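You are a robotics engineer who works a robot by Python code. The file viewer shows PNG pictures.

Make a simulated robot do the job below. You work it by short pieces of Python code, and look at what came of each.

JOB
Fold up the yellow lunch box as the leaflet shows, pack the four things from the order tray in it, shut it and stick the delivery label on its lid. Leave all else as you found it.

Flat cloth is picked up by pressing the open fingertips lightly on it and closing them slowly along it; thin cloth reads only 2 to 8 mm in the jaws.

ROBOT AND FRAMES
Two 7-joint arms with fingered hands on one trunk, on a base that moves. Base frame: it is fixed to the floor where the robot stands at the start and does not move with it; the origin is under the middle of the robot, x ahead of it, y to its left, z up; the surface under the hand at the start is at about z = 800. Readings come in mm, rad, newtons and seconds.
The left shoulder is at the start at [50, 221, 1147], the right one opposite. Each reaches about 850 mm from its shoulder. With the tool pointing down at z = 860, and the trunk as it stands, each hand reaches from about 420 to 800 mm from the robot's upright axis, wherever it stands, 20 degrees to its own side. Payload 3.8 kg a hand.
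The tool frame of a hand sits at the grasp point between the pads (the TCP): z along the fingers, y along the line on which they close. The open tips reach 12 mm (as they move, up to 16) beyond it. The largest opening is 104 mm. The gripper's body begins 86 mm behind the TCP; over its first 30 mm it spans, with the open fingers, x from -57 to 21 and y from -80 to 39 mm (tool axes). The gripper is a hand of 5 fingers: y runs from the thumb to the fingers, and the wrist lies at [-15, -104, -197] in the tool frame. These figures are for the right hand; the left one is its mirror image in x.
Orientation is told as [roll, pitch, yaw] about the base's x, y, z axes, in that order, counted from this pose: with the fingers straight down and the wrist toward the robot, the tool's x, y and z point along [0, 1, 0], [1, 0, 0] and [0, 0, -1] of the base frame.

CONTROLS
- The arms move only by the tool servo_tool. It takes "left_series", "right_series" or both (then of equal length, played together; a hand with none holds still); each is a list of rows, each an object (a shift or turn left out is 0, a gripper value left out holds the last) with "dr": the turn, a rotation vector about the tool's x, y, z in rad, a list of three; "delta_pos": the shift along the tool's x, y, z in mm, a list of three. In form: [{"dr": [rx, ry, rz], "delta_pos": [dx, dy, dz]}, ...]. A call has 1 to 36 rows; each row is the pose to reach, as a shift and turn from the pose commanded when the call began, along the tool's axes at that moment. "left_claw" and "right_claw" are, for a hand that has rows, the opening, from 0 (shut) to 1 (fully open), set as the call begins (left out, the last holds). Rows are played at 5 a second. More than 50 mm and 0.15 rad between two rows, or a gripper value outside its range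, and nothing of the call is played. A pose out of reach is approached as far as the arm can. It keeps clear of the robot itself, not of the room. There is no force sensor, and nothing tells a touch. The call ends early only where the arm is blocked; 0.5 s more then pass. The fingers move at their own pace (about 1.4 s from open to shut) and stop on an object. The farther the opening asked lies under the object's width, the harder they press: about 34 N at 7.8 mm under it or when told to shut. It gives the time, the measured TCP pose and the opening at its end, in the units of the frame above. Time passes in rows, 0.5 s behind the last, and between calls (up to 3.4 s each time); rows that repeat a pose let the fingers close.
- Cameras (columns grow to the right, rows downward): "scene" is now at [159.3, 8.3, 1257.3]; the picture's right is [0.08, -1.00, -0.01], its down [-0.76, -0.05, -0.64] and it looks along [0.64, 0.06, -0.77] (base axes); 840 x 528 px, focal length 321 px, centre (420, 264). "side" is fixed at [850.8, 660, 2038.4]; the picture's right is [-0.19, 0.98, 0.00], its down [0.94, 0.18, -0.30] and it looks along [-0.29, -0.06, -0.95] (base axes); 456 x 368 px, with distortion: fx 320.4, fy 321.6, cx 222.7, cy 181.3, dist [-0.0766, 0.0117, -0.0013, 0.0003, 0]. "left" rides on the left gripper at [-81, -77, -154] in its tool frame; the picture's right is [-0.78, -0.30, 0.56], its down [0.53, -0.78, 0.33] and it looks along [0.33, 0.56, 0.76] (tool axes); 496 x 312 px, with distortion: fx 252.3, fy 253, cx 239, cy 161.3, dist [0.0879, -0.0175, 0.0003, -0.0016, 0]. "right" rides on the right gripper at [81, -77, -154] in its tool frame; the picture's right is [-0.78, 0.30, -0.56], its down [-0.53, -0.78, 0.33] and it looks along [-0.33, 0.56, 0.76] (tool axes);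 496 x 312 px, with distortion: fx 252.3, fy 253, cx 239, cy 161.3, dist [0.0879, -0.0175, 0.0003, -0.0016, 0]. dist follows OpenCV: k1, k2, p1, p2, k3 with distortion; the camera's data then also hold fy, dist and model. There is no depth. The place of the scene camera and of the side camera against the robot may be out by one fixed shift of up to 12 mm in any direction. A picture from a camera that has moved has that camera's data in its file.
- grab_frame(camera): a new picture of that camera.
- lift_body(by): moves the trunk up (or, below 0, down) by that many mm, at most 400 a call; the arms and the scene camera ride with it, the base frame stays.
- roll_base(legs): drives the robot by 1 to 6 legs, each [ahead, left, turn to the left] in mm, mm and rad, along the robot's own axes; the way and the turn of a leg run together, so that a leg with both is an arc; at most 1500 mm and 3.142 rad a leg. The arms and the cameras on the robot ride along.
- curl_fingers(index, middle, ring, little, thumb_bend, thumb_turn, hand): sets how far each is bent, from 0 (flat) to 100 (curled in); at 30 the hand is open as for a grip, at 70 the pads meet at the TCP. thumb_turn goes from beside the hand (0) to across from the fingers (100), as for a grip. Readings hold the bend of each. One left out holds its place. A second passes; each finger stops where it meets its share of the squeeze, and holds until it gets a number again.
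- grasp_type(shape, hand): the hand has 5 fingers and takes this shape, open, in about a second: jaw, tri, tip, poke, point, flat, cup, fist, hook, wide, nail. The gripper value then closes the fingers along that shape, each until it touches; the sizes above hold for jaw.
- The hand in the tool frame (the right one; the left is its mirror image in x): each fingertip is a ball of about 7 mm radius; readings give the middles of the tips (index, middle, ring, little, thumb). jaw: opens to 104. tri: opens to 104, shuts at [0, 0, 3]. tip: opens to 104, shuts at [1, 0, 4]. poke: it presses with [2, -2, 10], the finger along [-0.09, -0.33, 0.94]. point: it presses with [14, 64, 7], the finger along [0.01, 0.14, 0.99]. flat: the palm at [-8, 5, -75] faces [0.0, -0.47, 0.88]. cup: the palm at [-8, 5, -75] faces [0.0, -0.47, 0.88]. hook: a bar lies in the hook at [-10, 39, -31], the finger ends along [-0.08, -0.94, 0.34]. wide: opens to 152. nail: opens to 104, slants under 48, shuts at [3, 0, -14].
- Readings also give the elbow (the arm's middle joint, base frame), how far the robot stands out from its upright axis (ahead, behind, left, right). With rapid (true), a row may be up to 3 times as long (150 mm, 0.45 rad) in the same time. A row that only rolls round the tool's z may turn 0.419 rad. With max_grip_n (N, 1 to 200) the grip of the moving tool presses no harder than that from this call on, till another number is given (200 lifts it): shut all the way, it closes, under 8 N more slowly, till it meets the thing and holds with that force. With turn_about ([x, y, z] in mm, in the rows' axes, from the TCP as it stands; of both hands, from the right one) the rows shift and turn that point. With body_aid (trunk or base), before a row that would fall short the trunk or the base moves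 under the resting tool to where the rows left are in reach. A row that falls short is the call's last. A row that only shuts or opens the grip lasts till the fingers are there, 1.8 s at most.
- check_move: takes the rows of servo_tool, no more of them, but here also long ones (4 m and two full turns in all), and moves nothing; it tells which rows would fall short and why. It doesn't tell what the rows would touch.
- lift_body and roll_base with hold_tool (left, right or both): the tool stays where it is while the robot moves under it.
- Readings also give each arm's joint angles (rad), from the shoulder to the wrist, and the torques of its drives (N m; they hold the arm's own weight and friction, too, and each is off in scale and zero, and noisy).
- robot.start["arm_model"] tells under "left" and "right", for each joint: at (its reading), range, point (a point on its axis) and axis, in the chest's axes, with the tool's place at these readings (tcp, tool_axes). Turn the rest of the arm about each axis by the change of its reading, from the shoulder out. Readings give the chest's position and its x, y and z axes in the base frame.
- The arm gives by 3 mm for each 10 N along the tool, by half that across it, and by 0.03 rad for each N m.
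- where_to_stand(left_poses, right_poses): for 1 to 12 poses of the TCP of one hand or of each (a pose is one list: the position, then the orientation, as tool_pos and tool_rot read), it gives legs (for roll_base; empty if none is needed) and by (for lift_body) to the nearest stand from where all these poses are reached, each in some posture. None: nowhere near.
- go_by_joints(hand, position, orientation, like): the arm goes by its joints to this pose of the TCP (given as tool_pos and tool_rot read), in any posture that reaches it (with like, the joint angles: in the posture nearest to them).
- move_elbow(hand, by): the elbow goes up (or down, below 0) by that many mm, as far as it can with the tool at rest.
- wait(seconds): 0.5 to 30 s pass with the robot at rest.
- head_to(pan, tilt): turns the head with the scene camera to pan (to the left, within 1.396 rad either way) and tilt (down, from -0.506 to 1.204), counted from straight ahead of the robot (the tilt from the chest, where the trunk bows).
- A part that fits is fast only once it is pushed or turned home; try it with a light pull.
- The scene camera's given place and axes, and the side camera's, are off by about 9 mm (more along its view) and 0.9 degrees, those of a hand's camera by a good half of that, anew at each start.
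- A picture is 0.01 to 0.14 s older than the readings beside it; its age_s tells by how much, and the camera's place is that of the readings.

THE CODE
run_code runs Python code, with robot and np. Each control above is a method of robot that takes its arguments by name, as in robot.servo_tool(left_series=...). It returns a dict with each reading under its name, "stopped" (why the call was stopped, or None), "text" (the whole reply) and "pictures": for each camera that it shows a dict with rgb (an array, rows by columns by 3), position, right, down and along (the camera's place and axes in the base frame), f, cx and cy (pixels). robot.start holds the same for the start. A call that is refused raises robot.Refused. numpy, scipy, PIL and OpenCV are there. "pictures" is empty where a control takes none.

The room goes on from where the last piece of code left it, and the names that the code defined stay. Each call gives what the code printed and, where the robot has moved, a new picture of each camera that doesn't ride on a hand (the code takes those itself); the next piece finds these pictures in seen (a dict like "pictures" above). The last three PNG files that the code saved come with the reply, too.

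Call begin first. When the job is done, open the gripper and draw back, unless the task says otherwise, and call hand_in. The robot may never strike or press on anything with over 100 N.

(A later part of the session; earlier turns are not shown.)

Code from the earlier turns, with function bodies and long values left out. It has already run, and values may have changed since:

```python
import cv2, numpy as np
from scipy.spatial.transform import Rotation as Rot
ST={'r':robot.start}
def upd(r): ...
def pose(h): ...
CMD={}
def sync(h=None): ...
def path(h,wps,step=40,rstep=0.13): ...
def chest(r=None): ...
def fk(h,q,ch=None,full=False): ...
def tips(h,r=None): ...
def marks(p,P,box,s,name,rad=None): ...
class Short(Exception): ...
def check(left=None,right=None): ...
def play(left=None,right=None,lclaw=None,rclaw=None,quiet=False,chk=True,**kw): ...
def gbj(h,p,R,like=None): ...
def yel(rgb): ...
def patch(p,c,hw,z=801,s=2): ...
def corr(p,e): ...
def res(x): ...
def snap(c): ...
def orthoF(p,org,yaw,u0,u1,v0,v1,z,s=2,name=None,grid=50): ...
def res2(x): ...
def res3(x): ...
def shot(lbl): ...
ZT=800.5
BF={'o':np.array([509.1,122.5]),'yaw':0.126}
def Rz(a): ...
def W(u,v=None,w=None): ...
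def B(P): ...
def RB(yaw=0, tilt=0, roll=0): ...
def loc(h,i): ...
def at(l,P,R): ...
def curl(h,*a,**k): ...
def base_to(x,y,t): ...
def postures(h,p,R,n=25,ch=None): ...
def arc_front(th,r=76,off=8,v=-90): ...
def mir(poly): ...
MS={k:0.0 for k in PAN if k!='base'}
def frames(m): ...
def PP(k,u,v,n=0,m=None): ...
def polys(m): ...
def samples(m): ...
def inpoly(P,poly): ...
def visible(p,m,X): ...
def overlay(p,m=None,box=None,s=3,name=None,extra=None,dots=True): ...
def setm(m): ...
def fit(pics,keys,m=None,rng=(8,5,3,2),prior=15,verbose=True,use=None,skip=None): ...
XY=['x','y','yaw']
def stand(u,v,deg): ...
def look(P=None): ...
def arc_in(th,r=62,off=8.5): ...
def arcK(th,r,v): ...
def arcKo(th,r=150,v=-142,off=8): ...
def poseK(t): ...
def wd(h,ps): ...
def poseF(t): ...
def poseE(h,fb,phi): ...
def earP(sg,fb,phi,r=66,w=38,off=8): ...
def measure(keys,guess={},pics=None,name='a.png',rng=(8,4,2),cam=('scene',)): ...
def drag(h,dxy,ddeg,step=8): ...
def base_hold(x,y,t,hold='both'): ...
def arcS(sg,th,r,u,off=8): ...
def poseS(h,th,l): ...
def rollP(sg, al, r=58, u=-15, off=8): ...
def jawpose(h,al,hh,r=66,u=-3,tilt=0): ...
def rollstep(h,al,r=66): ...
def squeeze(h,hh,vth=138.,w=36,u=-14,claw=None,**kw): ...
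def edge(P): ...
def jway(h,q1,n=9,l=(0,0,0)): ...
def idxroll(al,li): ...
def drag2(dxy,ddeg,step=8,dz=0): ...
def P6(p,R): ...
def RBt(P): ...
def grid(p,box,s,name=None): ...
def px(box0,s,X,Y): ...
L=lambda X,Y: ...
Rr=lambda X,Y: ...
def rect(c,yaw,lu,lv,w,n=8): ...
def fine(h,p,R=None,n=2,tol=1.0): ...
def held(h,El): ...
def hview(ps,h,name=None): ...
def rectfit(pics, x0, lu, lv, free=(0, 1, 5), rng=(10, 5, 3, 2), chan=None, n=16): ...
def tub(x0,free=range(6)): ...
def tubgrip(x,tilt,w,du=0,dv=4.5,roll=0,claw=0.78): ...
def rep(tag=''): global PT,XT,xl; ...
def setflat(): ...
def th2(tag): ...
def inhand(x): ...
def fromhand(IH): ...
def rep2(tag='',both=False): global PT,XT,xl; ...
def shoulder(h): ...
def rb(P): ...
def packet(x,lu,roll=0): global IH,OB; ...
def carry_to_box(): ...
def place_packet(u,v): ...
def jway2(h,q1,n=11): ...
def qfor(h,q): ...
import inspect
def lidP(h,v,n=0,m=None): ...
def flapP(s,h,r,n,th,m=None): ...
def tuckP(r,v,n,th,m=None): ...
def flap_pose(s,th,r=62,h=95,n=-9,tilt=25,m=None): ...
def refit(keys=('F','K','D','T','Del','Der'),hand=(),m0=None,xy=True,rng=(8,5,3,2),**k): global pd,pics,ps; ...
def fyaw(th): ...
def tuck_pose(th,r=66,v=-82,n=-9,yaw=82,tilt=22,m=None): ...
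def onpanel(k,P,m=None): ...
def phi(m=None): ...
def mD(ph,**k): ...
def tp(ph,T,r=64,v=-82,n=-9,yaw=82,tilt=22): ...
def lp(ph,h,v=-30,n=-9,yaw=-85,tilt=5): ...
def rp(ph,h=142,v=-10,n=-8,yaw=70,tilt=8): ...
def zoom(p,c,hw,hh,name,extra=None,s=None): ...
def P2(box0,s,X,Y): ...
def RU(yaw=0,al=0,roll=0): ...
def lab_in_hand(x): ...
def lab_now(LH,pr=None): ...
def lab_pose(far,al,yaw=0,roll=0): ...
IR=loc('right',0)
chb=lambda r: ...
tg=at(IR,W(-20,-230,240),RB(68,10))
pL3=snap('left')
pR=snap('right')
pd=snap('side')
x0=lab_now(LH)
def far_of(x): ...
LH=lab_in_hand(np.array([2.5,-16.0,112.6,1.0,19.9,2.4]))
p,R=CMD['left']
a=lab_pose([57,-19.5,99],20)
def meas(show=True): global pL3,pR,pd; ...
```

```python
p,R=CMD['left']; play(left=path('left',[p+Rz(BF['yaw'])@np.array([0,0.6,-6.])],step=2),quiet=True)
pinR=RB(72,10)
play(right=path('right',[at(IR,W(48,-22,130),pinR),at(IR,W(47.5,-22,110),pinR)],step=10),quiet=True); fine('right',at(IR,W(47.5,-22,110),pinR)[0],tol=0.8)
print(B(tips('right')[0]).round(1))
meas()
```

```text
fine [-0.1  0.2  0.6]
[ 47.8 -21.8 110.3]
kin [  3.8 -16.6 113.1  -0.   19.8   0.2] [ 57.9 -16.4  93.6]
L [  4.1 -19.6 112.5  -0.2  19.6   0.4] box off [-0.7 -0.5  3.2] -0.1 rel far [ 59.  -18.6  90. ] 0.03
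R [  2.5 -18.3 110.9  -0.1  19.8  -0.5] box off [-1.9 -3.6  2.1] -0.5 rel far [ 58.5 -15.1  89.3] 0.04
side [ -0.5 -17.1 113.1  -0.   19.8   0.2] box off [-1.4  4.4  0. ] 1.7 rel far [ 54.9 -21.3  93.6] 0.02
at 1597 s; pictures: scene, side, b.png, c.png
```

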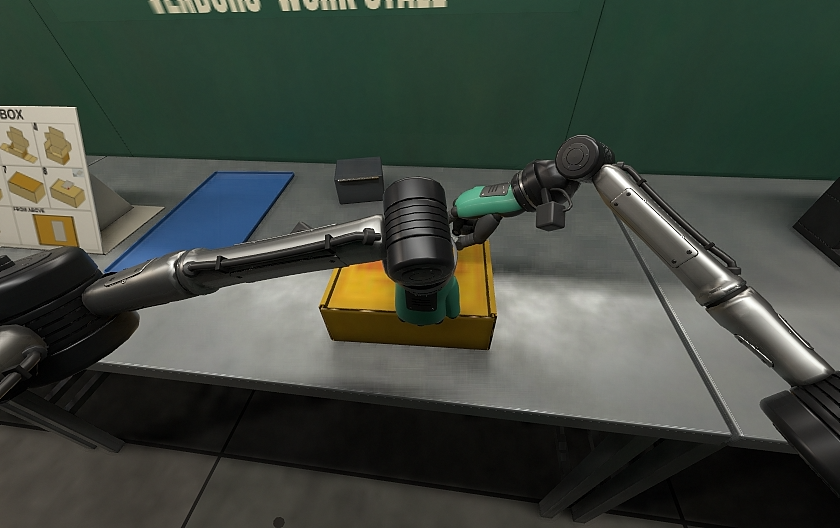

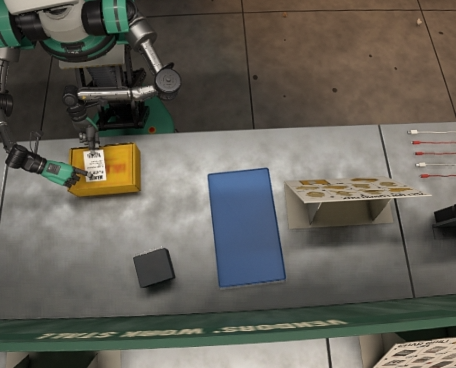

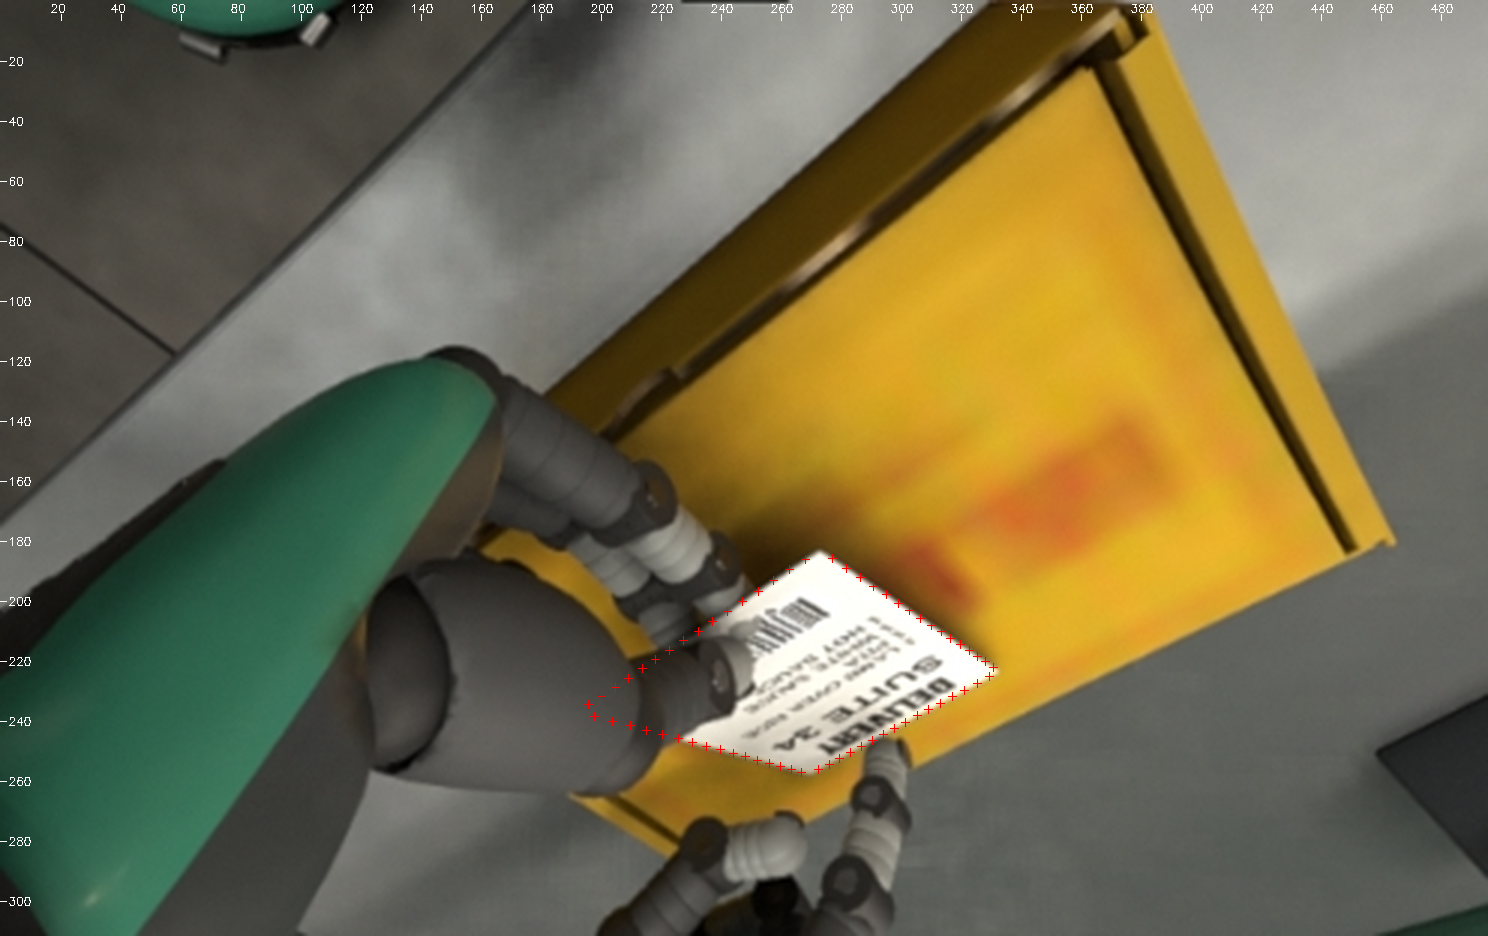

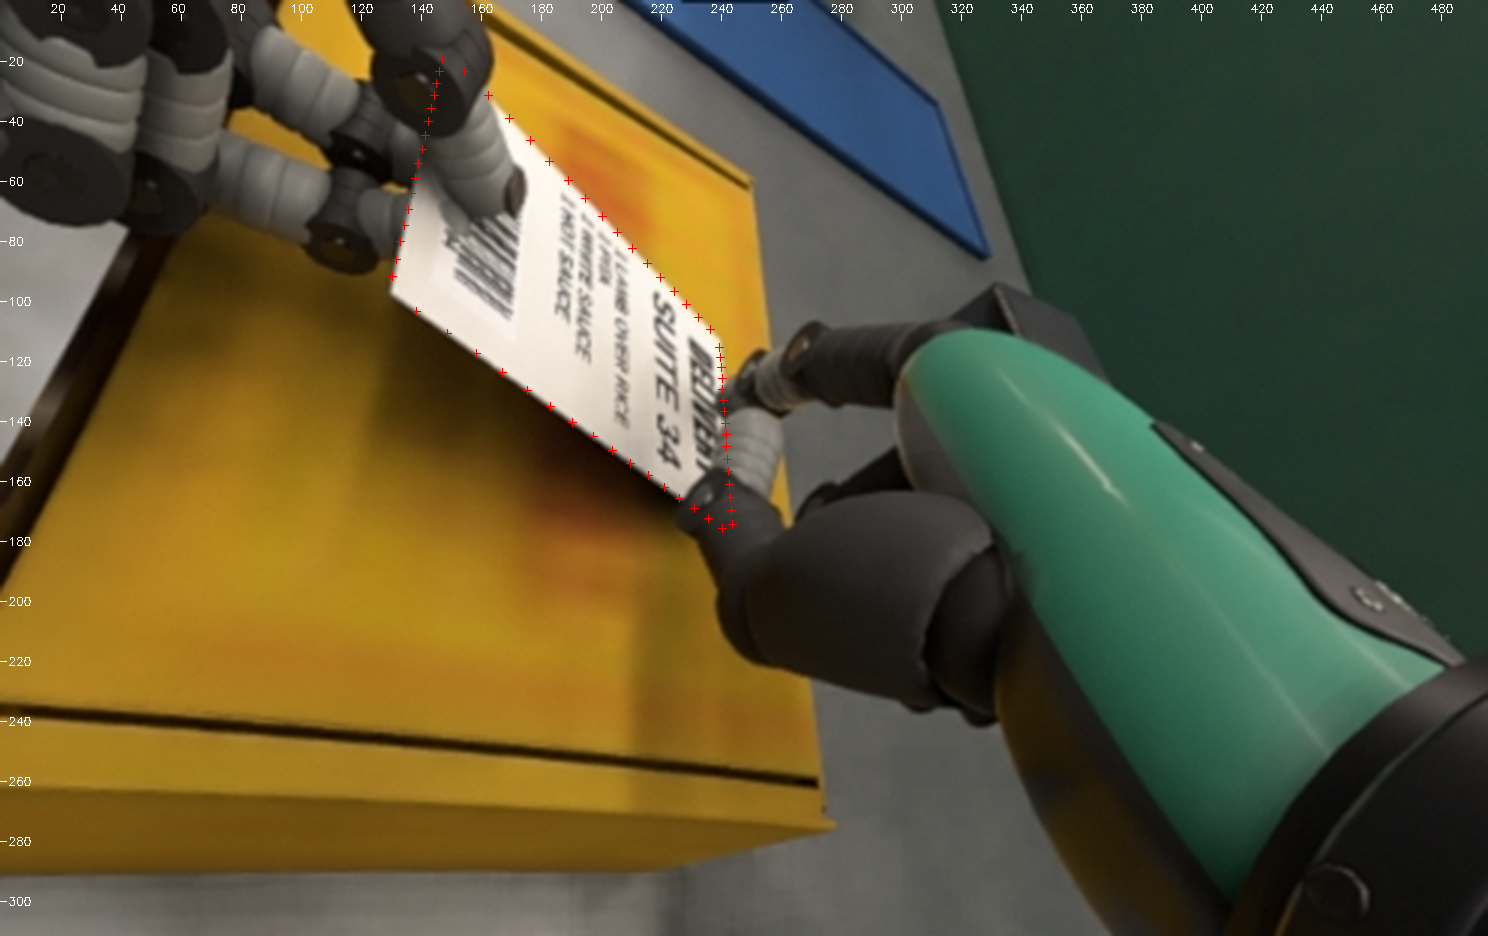

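```python
off=CMD['right'][0]-pose('right')[0]
for w in (107,105,103.5,102):
    a_=at(IR,W(46,-19,w),pinR); play(right=[(a_[0]+off,a_[1])]*2,quiet=True)
    p_=snap('left'); x,X,med=rectfit([p_],lab_now(LH),115,77.5,free=(0,1,2,3,4,5),rng=(5,3,2),chan=chb)
    print(w,B(tips('right')[0]).round(1),ST['r']['right_bend'][0],ST['r']['right_joint torques'],x.round(1),B(pose('left')[0]).round(1))
pR=snap('right')
zoom(p_,(280,230),80,60,'b.png'); zoom(pR,(210,120),90,70,'c.png');
```

```text
107 [ 47.  -19.4 105.1] 29.0 [15.95, -0.1, 5.91, 4.59, 0.79, 0.61, 0.07] [  4.2 -19.4 112.3  -0.2  19.6   0.4] [-44.9 -18.2 128.2]
105 [ 47.1 -19.6 102.8] 29.0 [15.37, -0.3, 5.82, 4.37, 0.77, 0.63, 0.03] [  3.7 -19.3 112.3  -0.1  20.1   0.4] [-44.9 -18.2 128.2]
103.5 [ 47.7 -20.2 101.5] 29.0 [15.27, 0.35, 6.05, 4.48, 0.85, 0.62, 0.0] [  3.6 -19.5 111.7   0.2  20.7   0.3] [-45.  -18.1 128.2]
102 [ 46.5 -19.2  99.5] 29.0 [15.36, -0.69, 5.48, 4.24, 0.84, 0.36, -0.02] [  3.3 -19.4 111.8   0.4  20.8   0.5] [-45.  -18.2 128.2]
at 1599 s; pictures: scene, side, b.png, c.png
```

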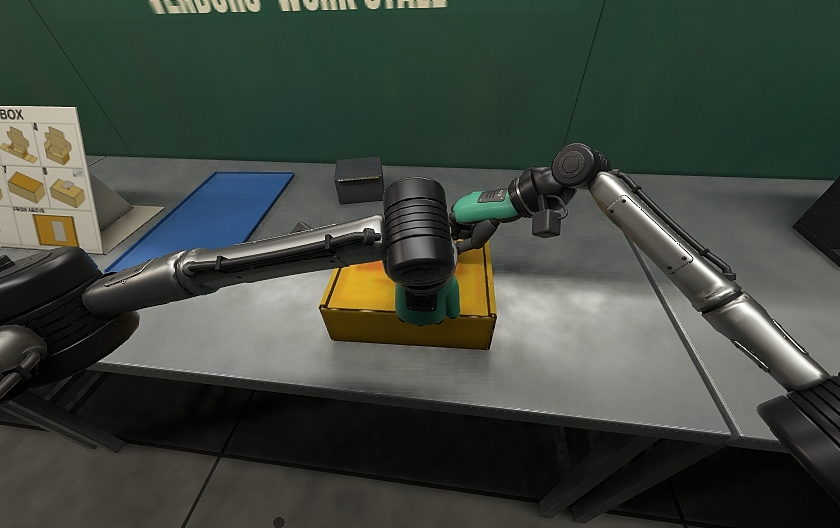

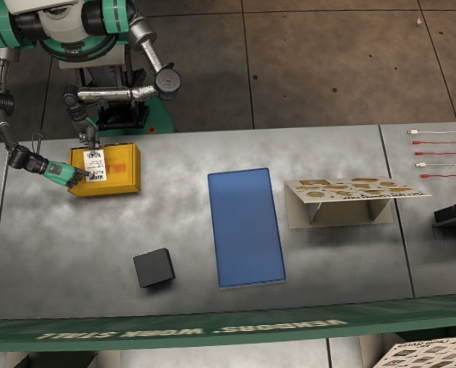

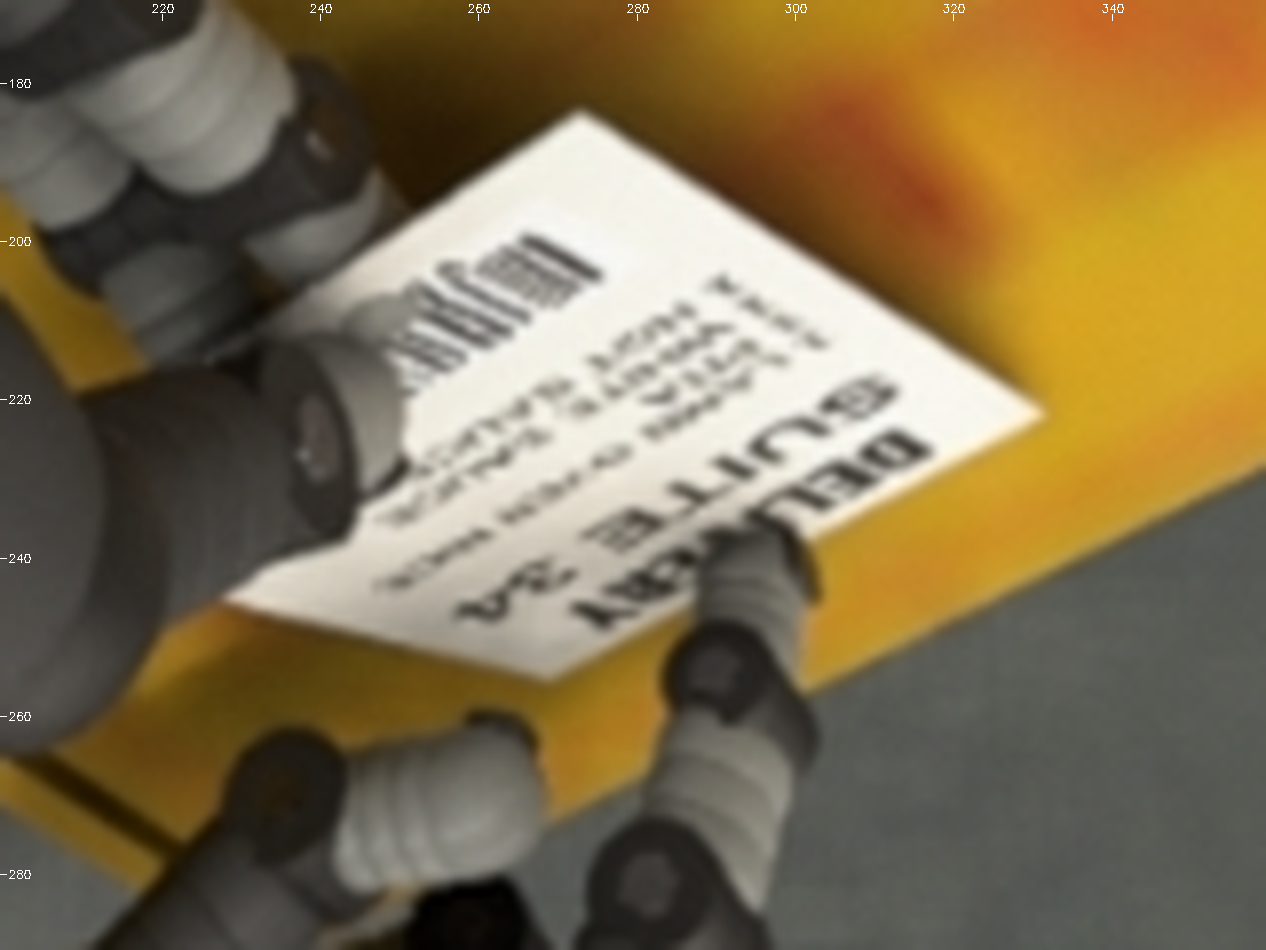

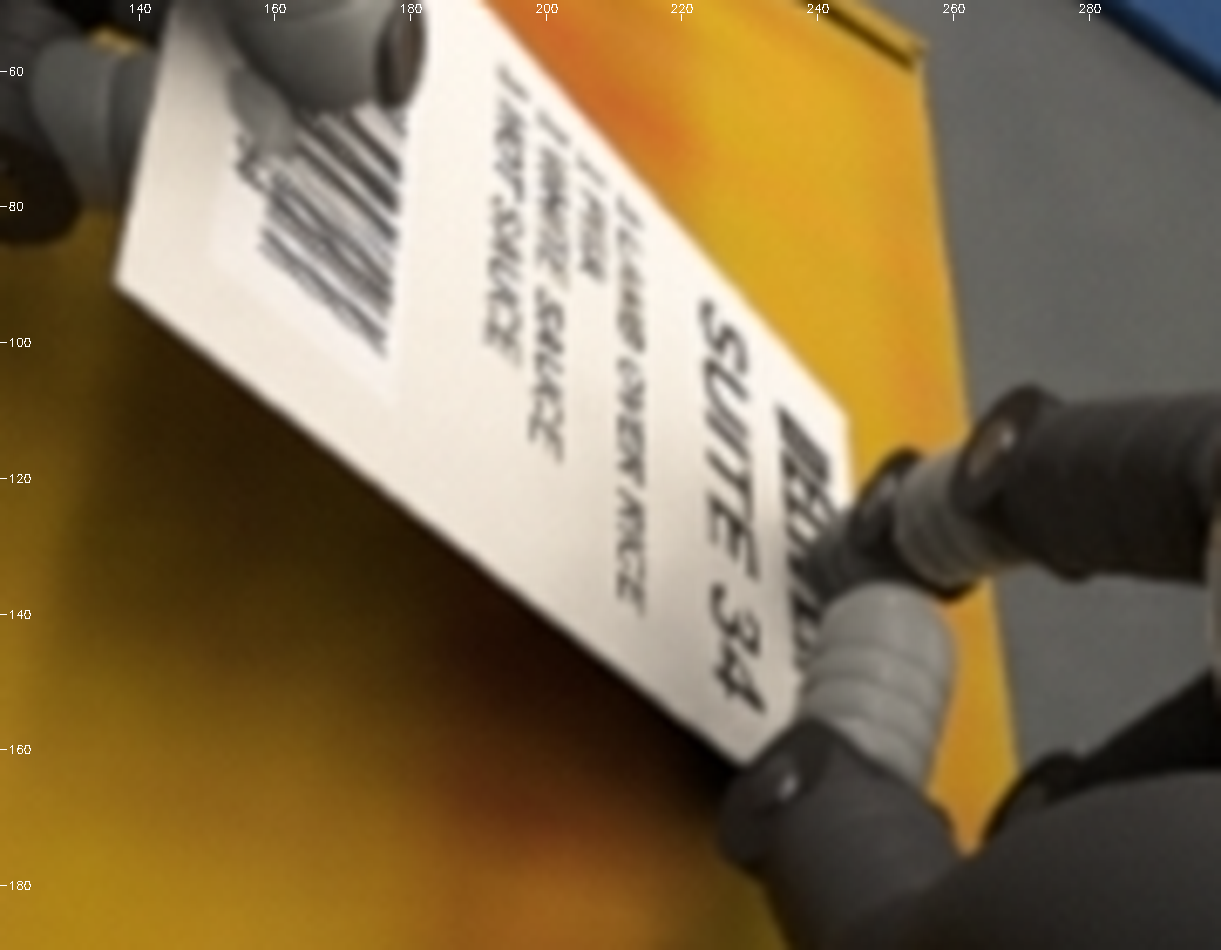

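```python
curl('left',thumb_bend=55)
p_=snap('left'); x,X,med=rectfit([p_],lab_now(LH),115,77.5,free=(0,1,2,3,4,5),rng=(5,3,2),chan=chb); print(x.round(1))
zoom(p_,(280,220),90,70,'b.png')
p,R=CMD['left']; dd=Rz(BF['yaw'])@np.array([-np.cos(np.radians(15)),0,np.sin(np.radians(15))])
play(left=path('left',[p+dd*32],step=3))
upd(robot.wait(seconds=0.6))
p_=snap('left'); pR=snap('right')
x,X,med=rectfit([p_,pR],[0.5,-19,91,0,0,0],115,77.5,free=(0,1,2,3,4,5),rng=(8,5,3,2),chan=chb); print(x.round(1),med)
overlay(p_,MS,(0,0,496,312),3,'a.png',extra=X,dots=False); overlay(pR,MS,(0,0,496,312),3,'c.png',extra=X,dots=False);
```

```text
left [70.0, 71.0, 100.0, 100.0, 58.0, 100.0] [[-9.0, 3.7, 4.2], [9.5, 2.9, 4.0], [25.6, -4.5, -65.1], [36.9, -5.3, -70.4], [1.8, -26.8, 3.5]]
[  6.6 -20.4 109.3   0.5  21.3   0.8]
left [462.8  79.7 936.6] [-0.024, 1.131, -2.895] err [-0.3  1.2  0.5] 0.005 gap 18.4 q [1.38, 0.57, -1.29, 2.21, 0.88, -1.8, -1.68]
[ -4.7 -20.   90.3  -0.2  -1.2   0.4] 0.21608870833948424
at 1604 s; pictures: scene, side, b.png, a.png, c.png
```

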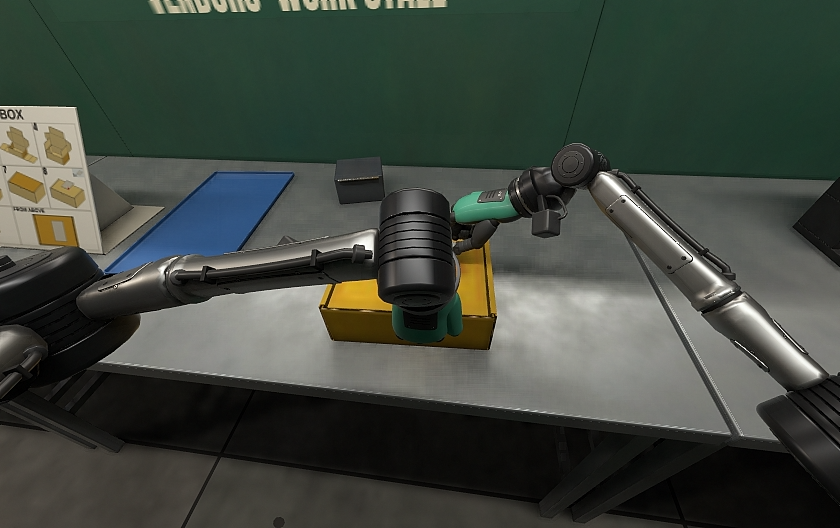

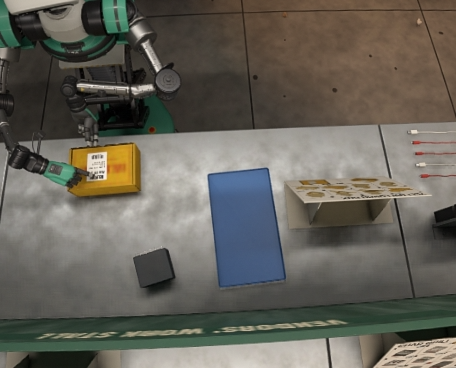

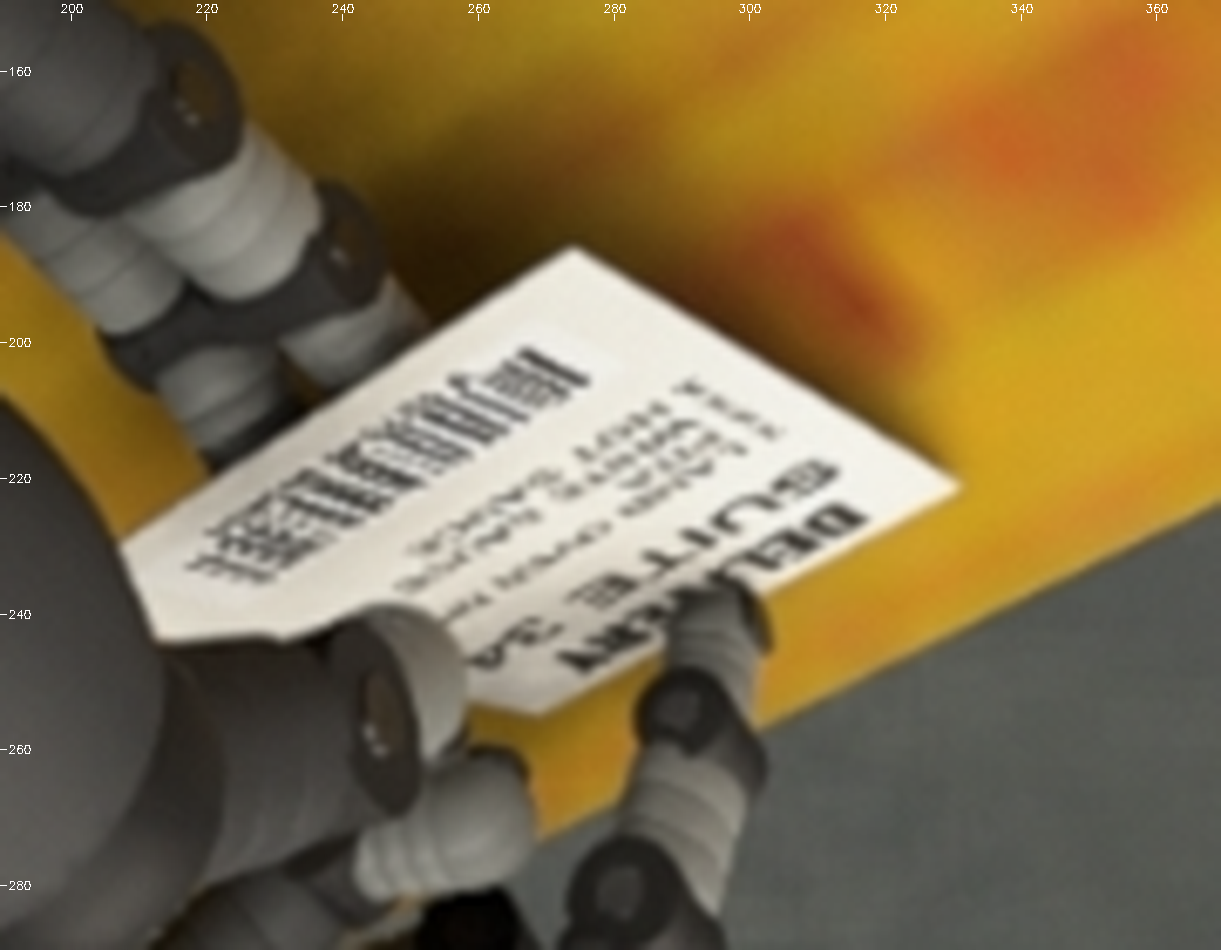

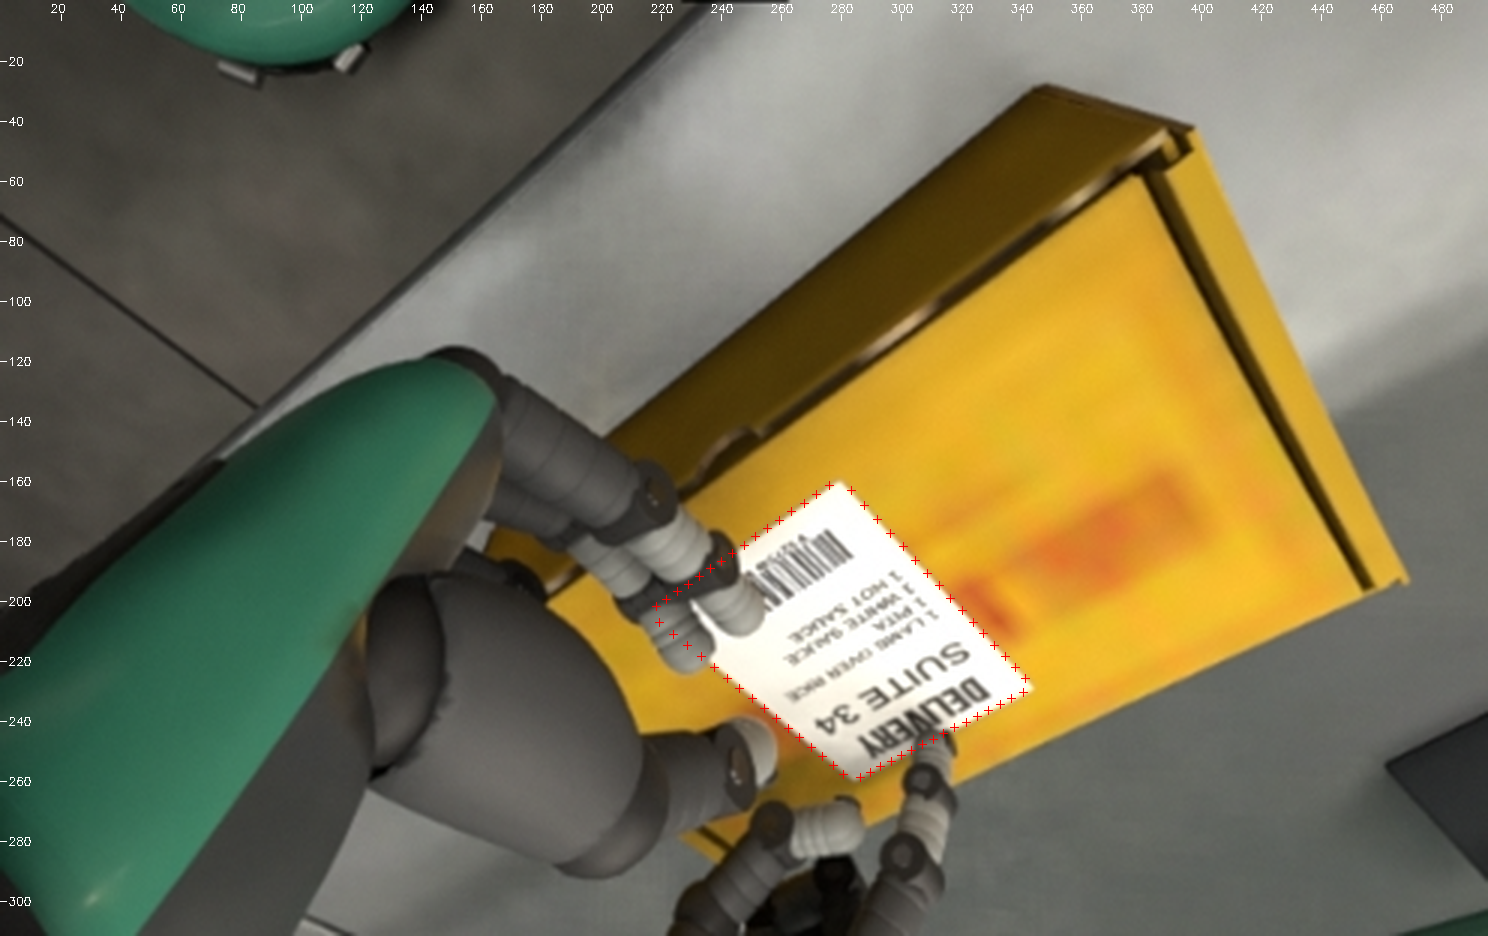

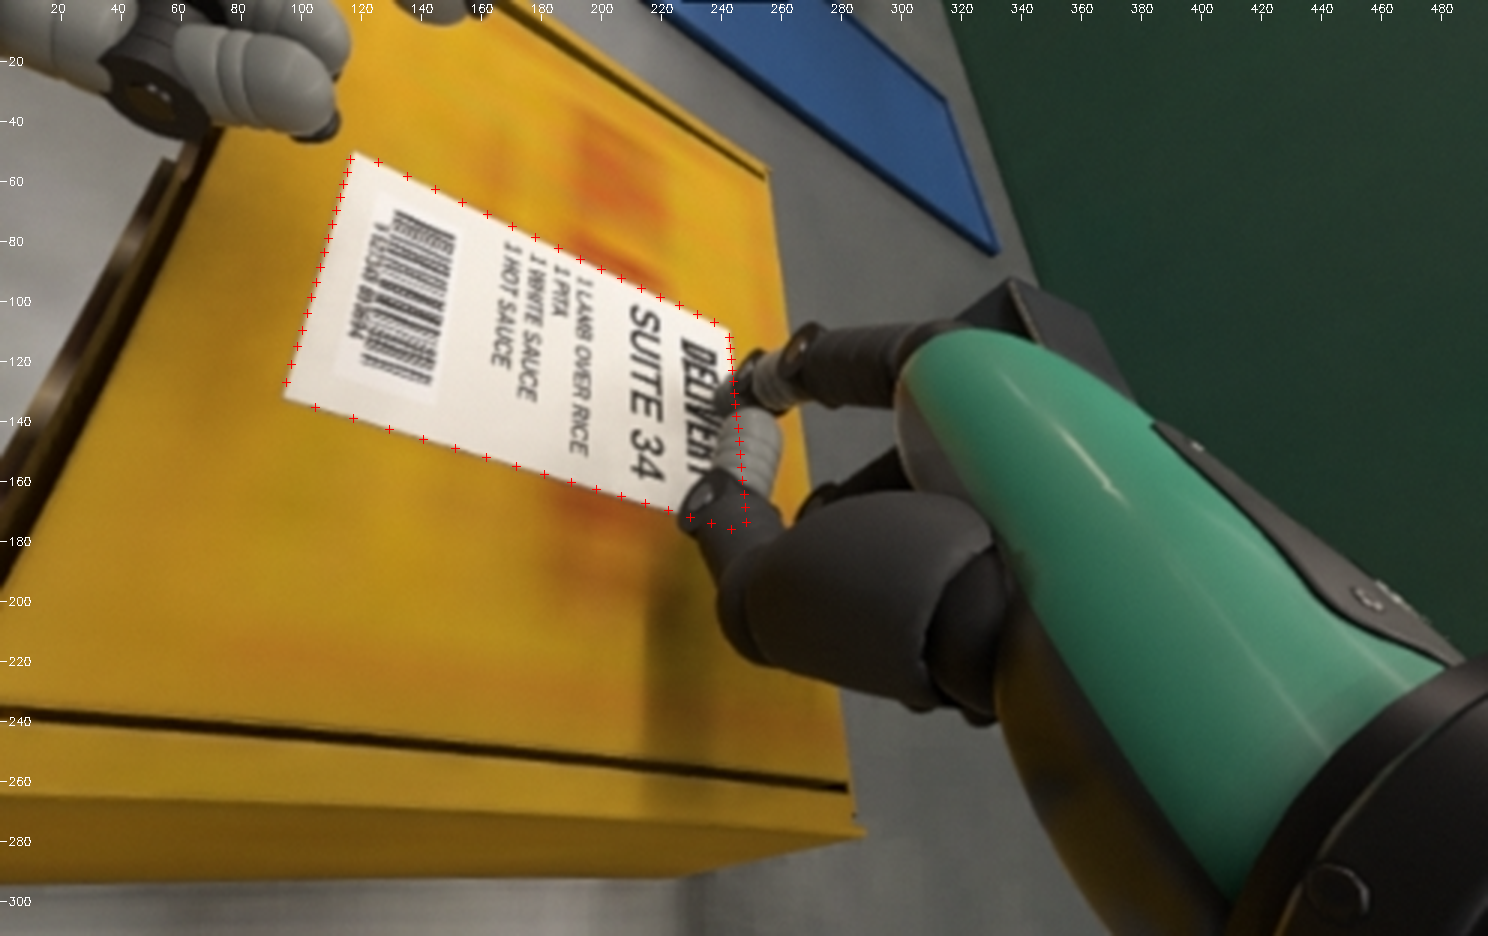

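```python
p,R=CMD['left']
pl=path('left',[(W(-72,-15,165),RU(0,15)),(W(-20,120,190),RU(5,8)),(W(40,260,200),RU(12,5))],step=30); print(wd('left',pl))
play(left=pl,right=path('right',[at(IR,W(46,-19,120),pinR),at(IR,W(30,-150,190),pinR)],step=20))
def labrel(cams=('scene','side','right'),x0=(-2,-19,90.5,0,-1,0)):
    out={}
    for c in cams:
        p_=snap(c); mm=fit([p_],XY,MS,verbose=False); db=B([mm['x'],mm['y'],ZT])
        x,X,med=rectfit([p_],np.array(x0)+np.r_[db,0,0,0],115,77.5,free=(0,1,5),rng=(6,4,3,2),chan=chb)
        print(c,'label-box',(x[:2]-db[:2]).round(1),round(x[5]-(mm['yaw']-MS['yaw']),1),'box',db.round(1),round(med,2)); out[c]=p_
    return out
o=labrel()
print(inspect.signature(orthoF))
orthoF(o['scene'],BF['o'],BF['yaw'],-120,120,-160,160,ZT+90.5,4,'a.png',20);
```

```text
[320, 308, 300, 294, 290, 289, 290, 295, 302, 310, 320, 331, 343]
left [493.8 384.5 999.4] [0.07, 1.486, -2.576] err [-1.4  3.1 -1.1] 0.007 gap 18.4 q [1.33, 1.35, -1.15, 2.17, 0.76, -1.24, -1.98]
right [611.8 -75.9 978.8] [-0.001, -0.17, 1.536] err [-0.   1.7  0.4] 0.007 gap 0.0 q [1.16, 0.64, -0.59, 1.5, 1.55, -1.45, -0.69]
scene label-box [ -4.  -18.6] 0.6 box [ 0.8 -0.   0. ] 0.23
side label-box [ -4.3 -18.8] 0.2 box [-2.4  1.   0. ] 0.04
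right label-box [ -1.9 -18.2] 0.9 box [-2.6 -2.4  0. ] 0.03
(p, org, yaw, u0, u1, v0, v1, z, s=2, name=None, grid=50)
at 1608 s; pictures: scene, side, a.png
```

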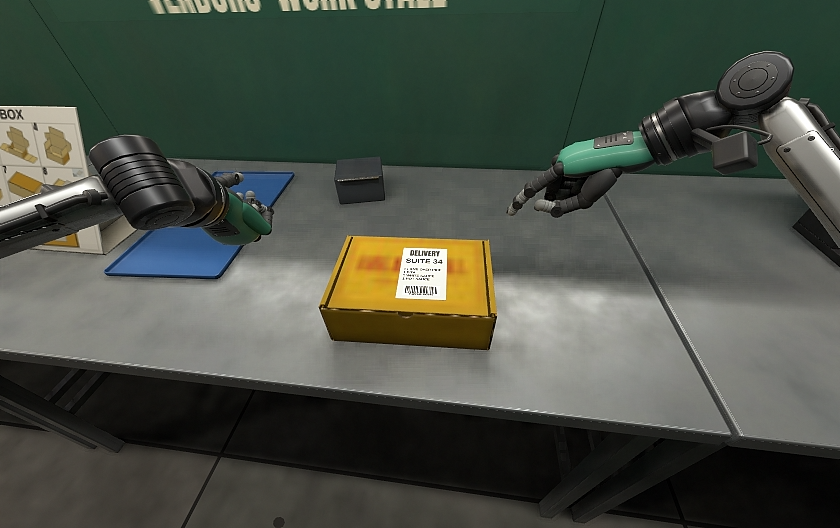

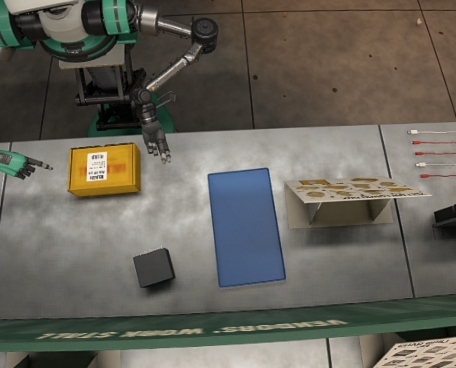

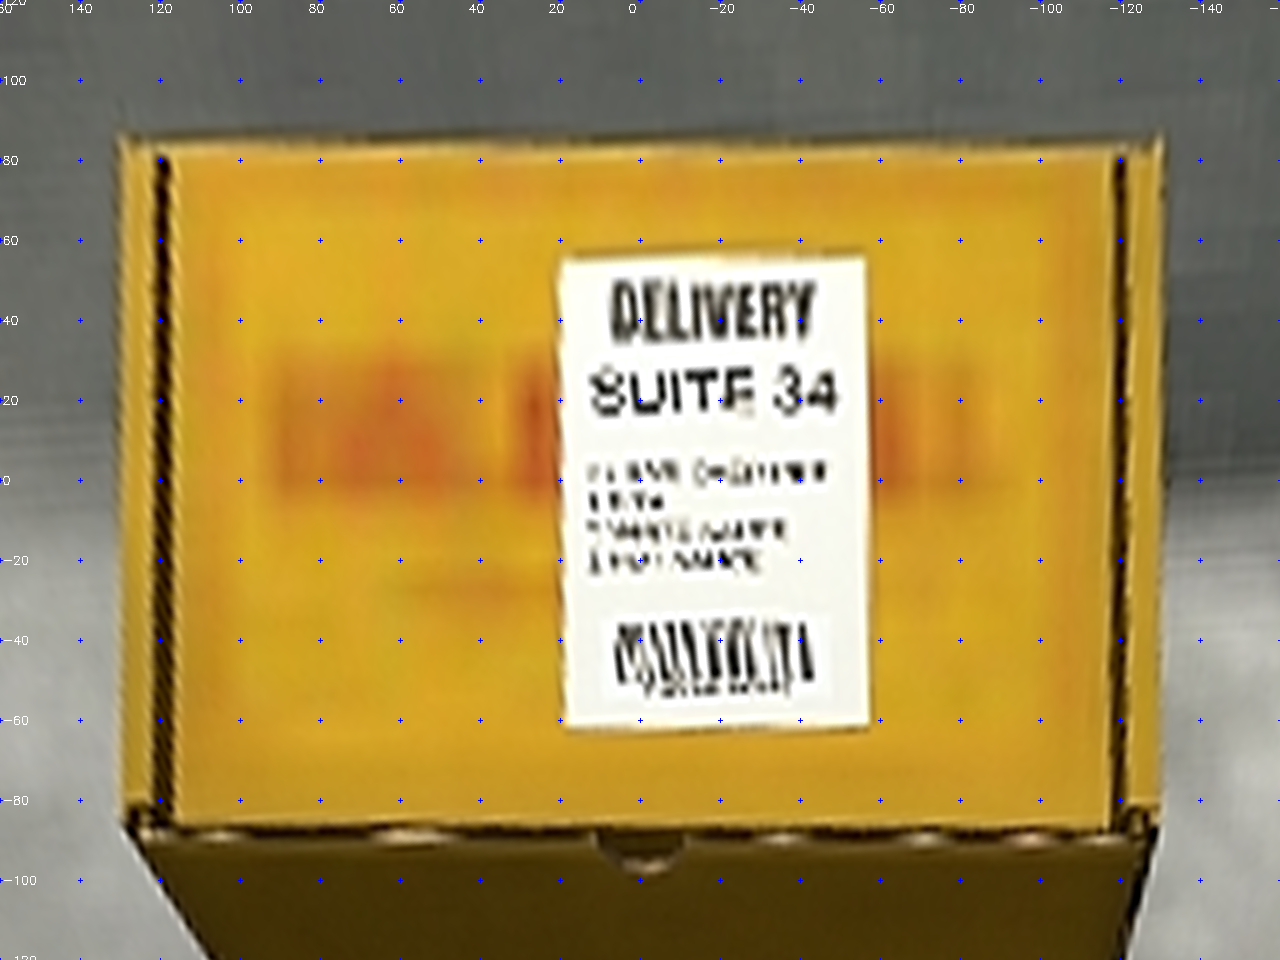

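```python
def Jz(h,l):
    q=np.array(ST['r'][h+'_joint angles']); p,R=fk(h,q); J=[]
    for i in range(7):
        d=q.copy(); d[i]+=1e-4; a,A=fk(h,d); J.append(((a+A@l)-(p+R@l))/1e-4/1000)
    return np.array(J)
def tq(h,n=4): return np.mean([upd(robot.wait(seconds=0.5))[h+'_joint torques'] for i in range(n)],0)
prR=RB(60,-3)
def press(u,v,ws,n=2,verbose=True):
    play(right=path('right',[at(IR,W(u,v,112),prR),at(IR,W(u,v,103),prR)],step=12),quiet=True)
    t0=tq('right',n); J=Jz('right',IR)
    for w in ws:
        play(right=path('right',[at(IR,W(u,v,w),prR)],step=2),quiet=True)
        dt=tq('right',n)-t0; F=-np.linalg.lstsq(J[:,2:3],dt,rcond=None)[0][0]
        print((u,v,w),B(tips('right')[0]).round(1),ST['r']['right_bend'][0],'F',round(F,1),dt.round(1))
        if abs(F)>14: break
play(right=path('right',[at(IR,W(-3,-19,135),prR)],step=30),quiet=True)
press(-3,-19,(98,95,93,91))
pR=snap('right'); overlay(pR,MS,(0,0,496,312),3,'c.png',dots=False);
```

```text
(-3, -19, 98) [ -3.9 -18.9  96.8] 28.0 F -0.1 [-0.  -0.1  0.   0.   0.  -0.   0. ]
(-3, -19, 95) [ -2.8 -17.8  95.7] 29.0 F 0.8 [-0.4  0.2 -0.3 -0.2 -0.1 -0.2 -0. ]
(-3, -19, 93) [ -2.1 -18.3  92.9] 29.0 F 2.5 [-1.4  0.4 -1.  -0.4 -0.1 -0.4 -0. ]
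(-3, -19, 91) [ -2.2 -18.6  93. ] 28.0 F 4.3 [-2.3  0.5 -1.8 -0.7 -0.2 -0.5 -0. ]
at 1618 s; pictures: scene, side, c.png
```

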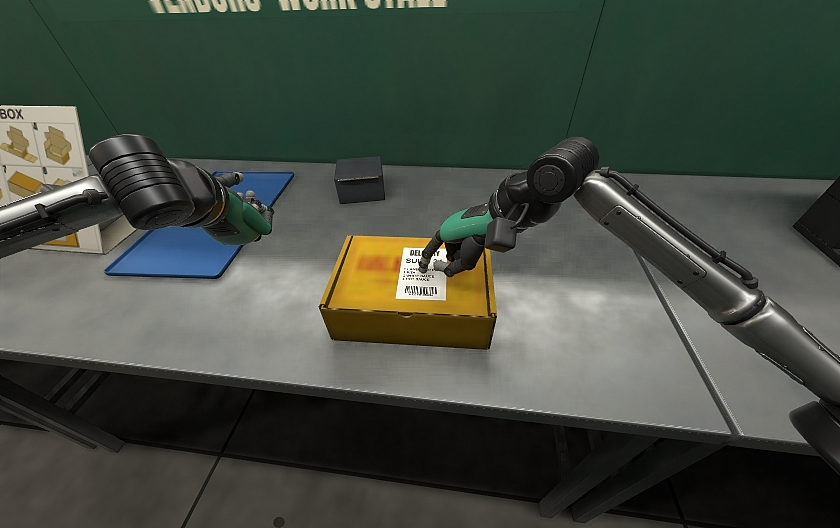

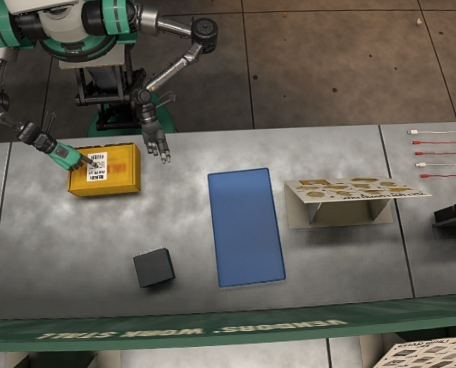

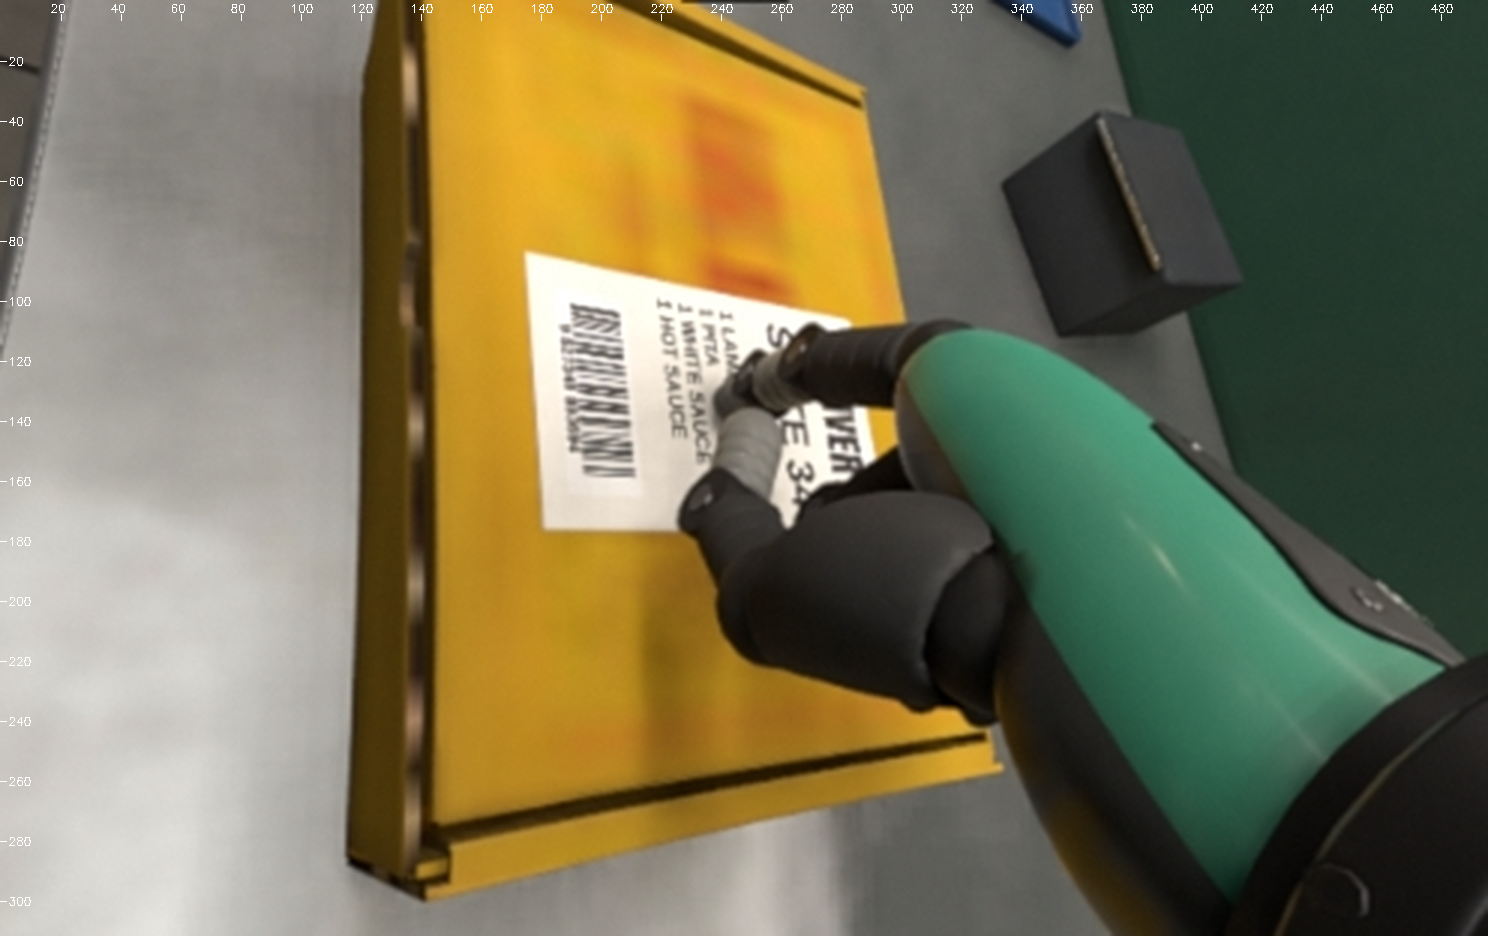

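```python
play(right=path('right',[at(IR,W(-3,-19,110),prR)],step=5),quiet=True)
press(-3,-19,(91,88,85.5))
upd(robot.wait(seconds=1.0))
play(right=path('right',[at(IR,W(-3,-19,115),prR)],step=5),quiet=True)
m=refit(keys=('F','K','D'),hand=('right','left')); print(phi(m))
o=labrel(('scene','right'))
```

```text
(-3, -19, 91) [ -2.6 -17.   92.4] 28.0 F 4.4 [-2.4  0.3 -1.9 -0.8 -0.2 -0.3 -0. ]
(-3, -19, 88) [ -1.6 -16.7  94.1] 28.0 F 7.4 [-4.1  0.2 -3.4 -1.  -0.1 -0.7 -0.1]
(-3, -19, 85.5) [ -3.  -17.4  93. ] 28.0 F 9.5 [-5.1  0.2 -4.4 -1.4  0.  -1.2 -0.1]
{'x': 528.4, 'y': 120.9, 'yaw': 16.1, 'F': 89.7, 'K': 93.8, 'D': 88.7} med 0.38
-2.4882227384539135
scene label-box [ -4.8 -18.9] 0.7 box [0.  0.1 0. ] 0.28
right label-box [ -2.1 -18.1] 0.8 box [-3.5 -3.2  0. ] 0.21
at 1629 s; pictures: scene, side
```

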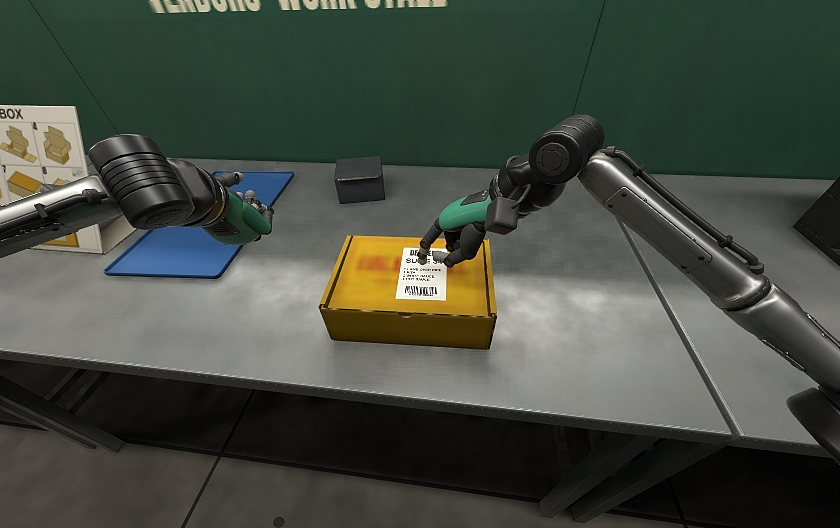

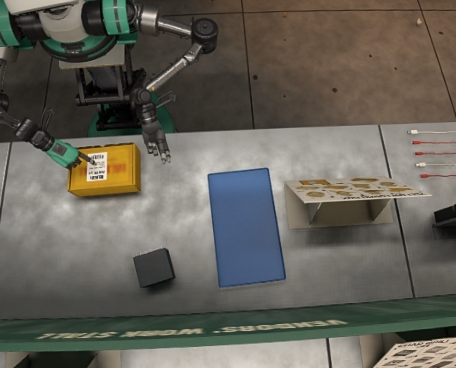

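```python
for u,v,w in ((40,6,89.5),(40,-44,89.5),(-47,-44,87),(-47,6,87)):
    press(u,v,(w,))
    play(right=path('right',[at(IR,W(u,v,112),prR)],step=8),quiet=True)
m=refit(keys=('F','K','D'),hand=('right','left')); print(phi(m))
o=labrel(('scene','right'))
overlay(o['right'],MS,(0,0,496,312),3,'c.png',dots=False);
```

```text
(40, 6, 89.5) [40.4  8.  93.2] 29.0 F 7.7 [-4.3  0.4 -3.3 -2.  -0.6 -0.5 -0. ]
(40, -44, 89.5) [ 38.4 -46.4  94.1] 29.0 F 6.7 [-3.9  0.4 -2.9 -1.1 -0.3 -0.6 -0.1]
(-47, -44, 87) [-47.6 -44.2  92.5] 29.0 F 8.0 [-3.8  1.2 -3.3 -1.4 -0.3 -0.8 -0.1]
(-47, 6, 87) [-46.5   6.5  90.7] 29.0 F 8.1 [-3.8  0.8 -3.5 -1.7 -0.2 -0.9 -0.1]
{'x': 528.5, 'y': 119.5, 'yaw': 15.8, 'F': 89.0, 'K': 92.9, 'D': 88.2} med 0.5
-1.1508422470391366
scene label-box [ -5.2 -18.9] 0.4 box [0.3 0.3 0. ] 0.23
right label-box [ -4. -17.] 1.1 box [-2.4 -2.4  0. ] 0.13
at 1655 s; pictures: scene, side, c.png
```

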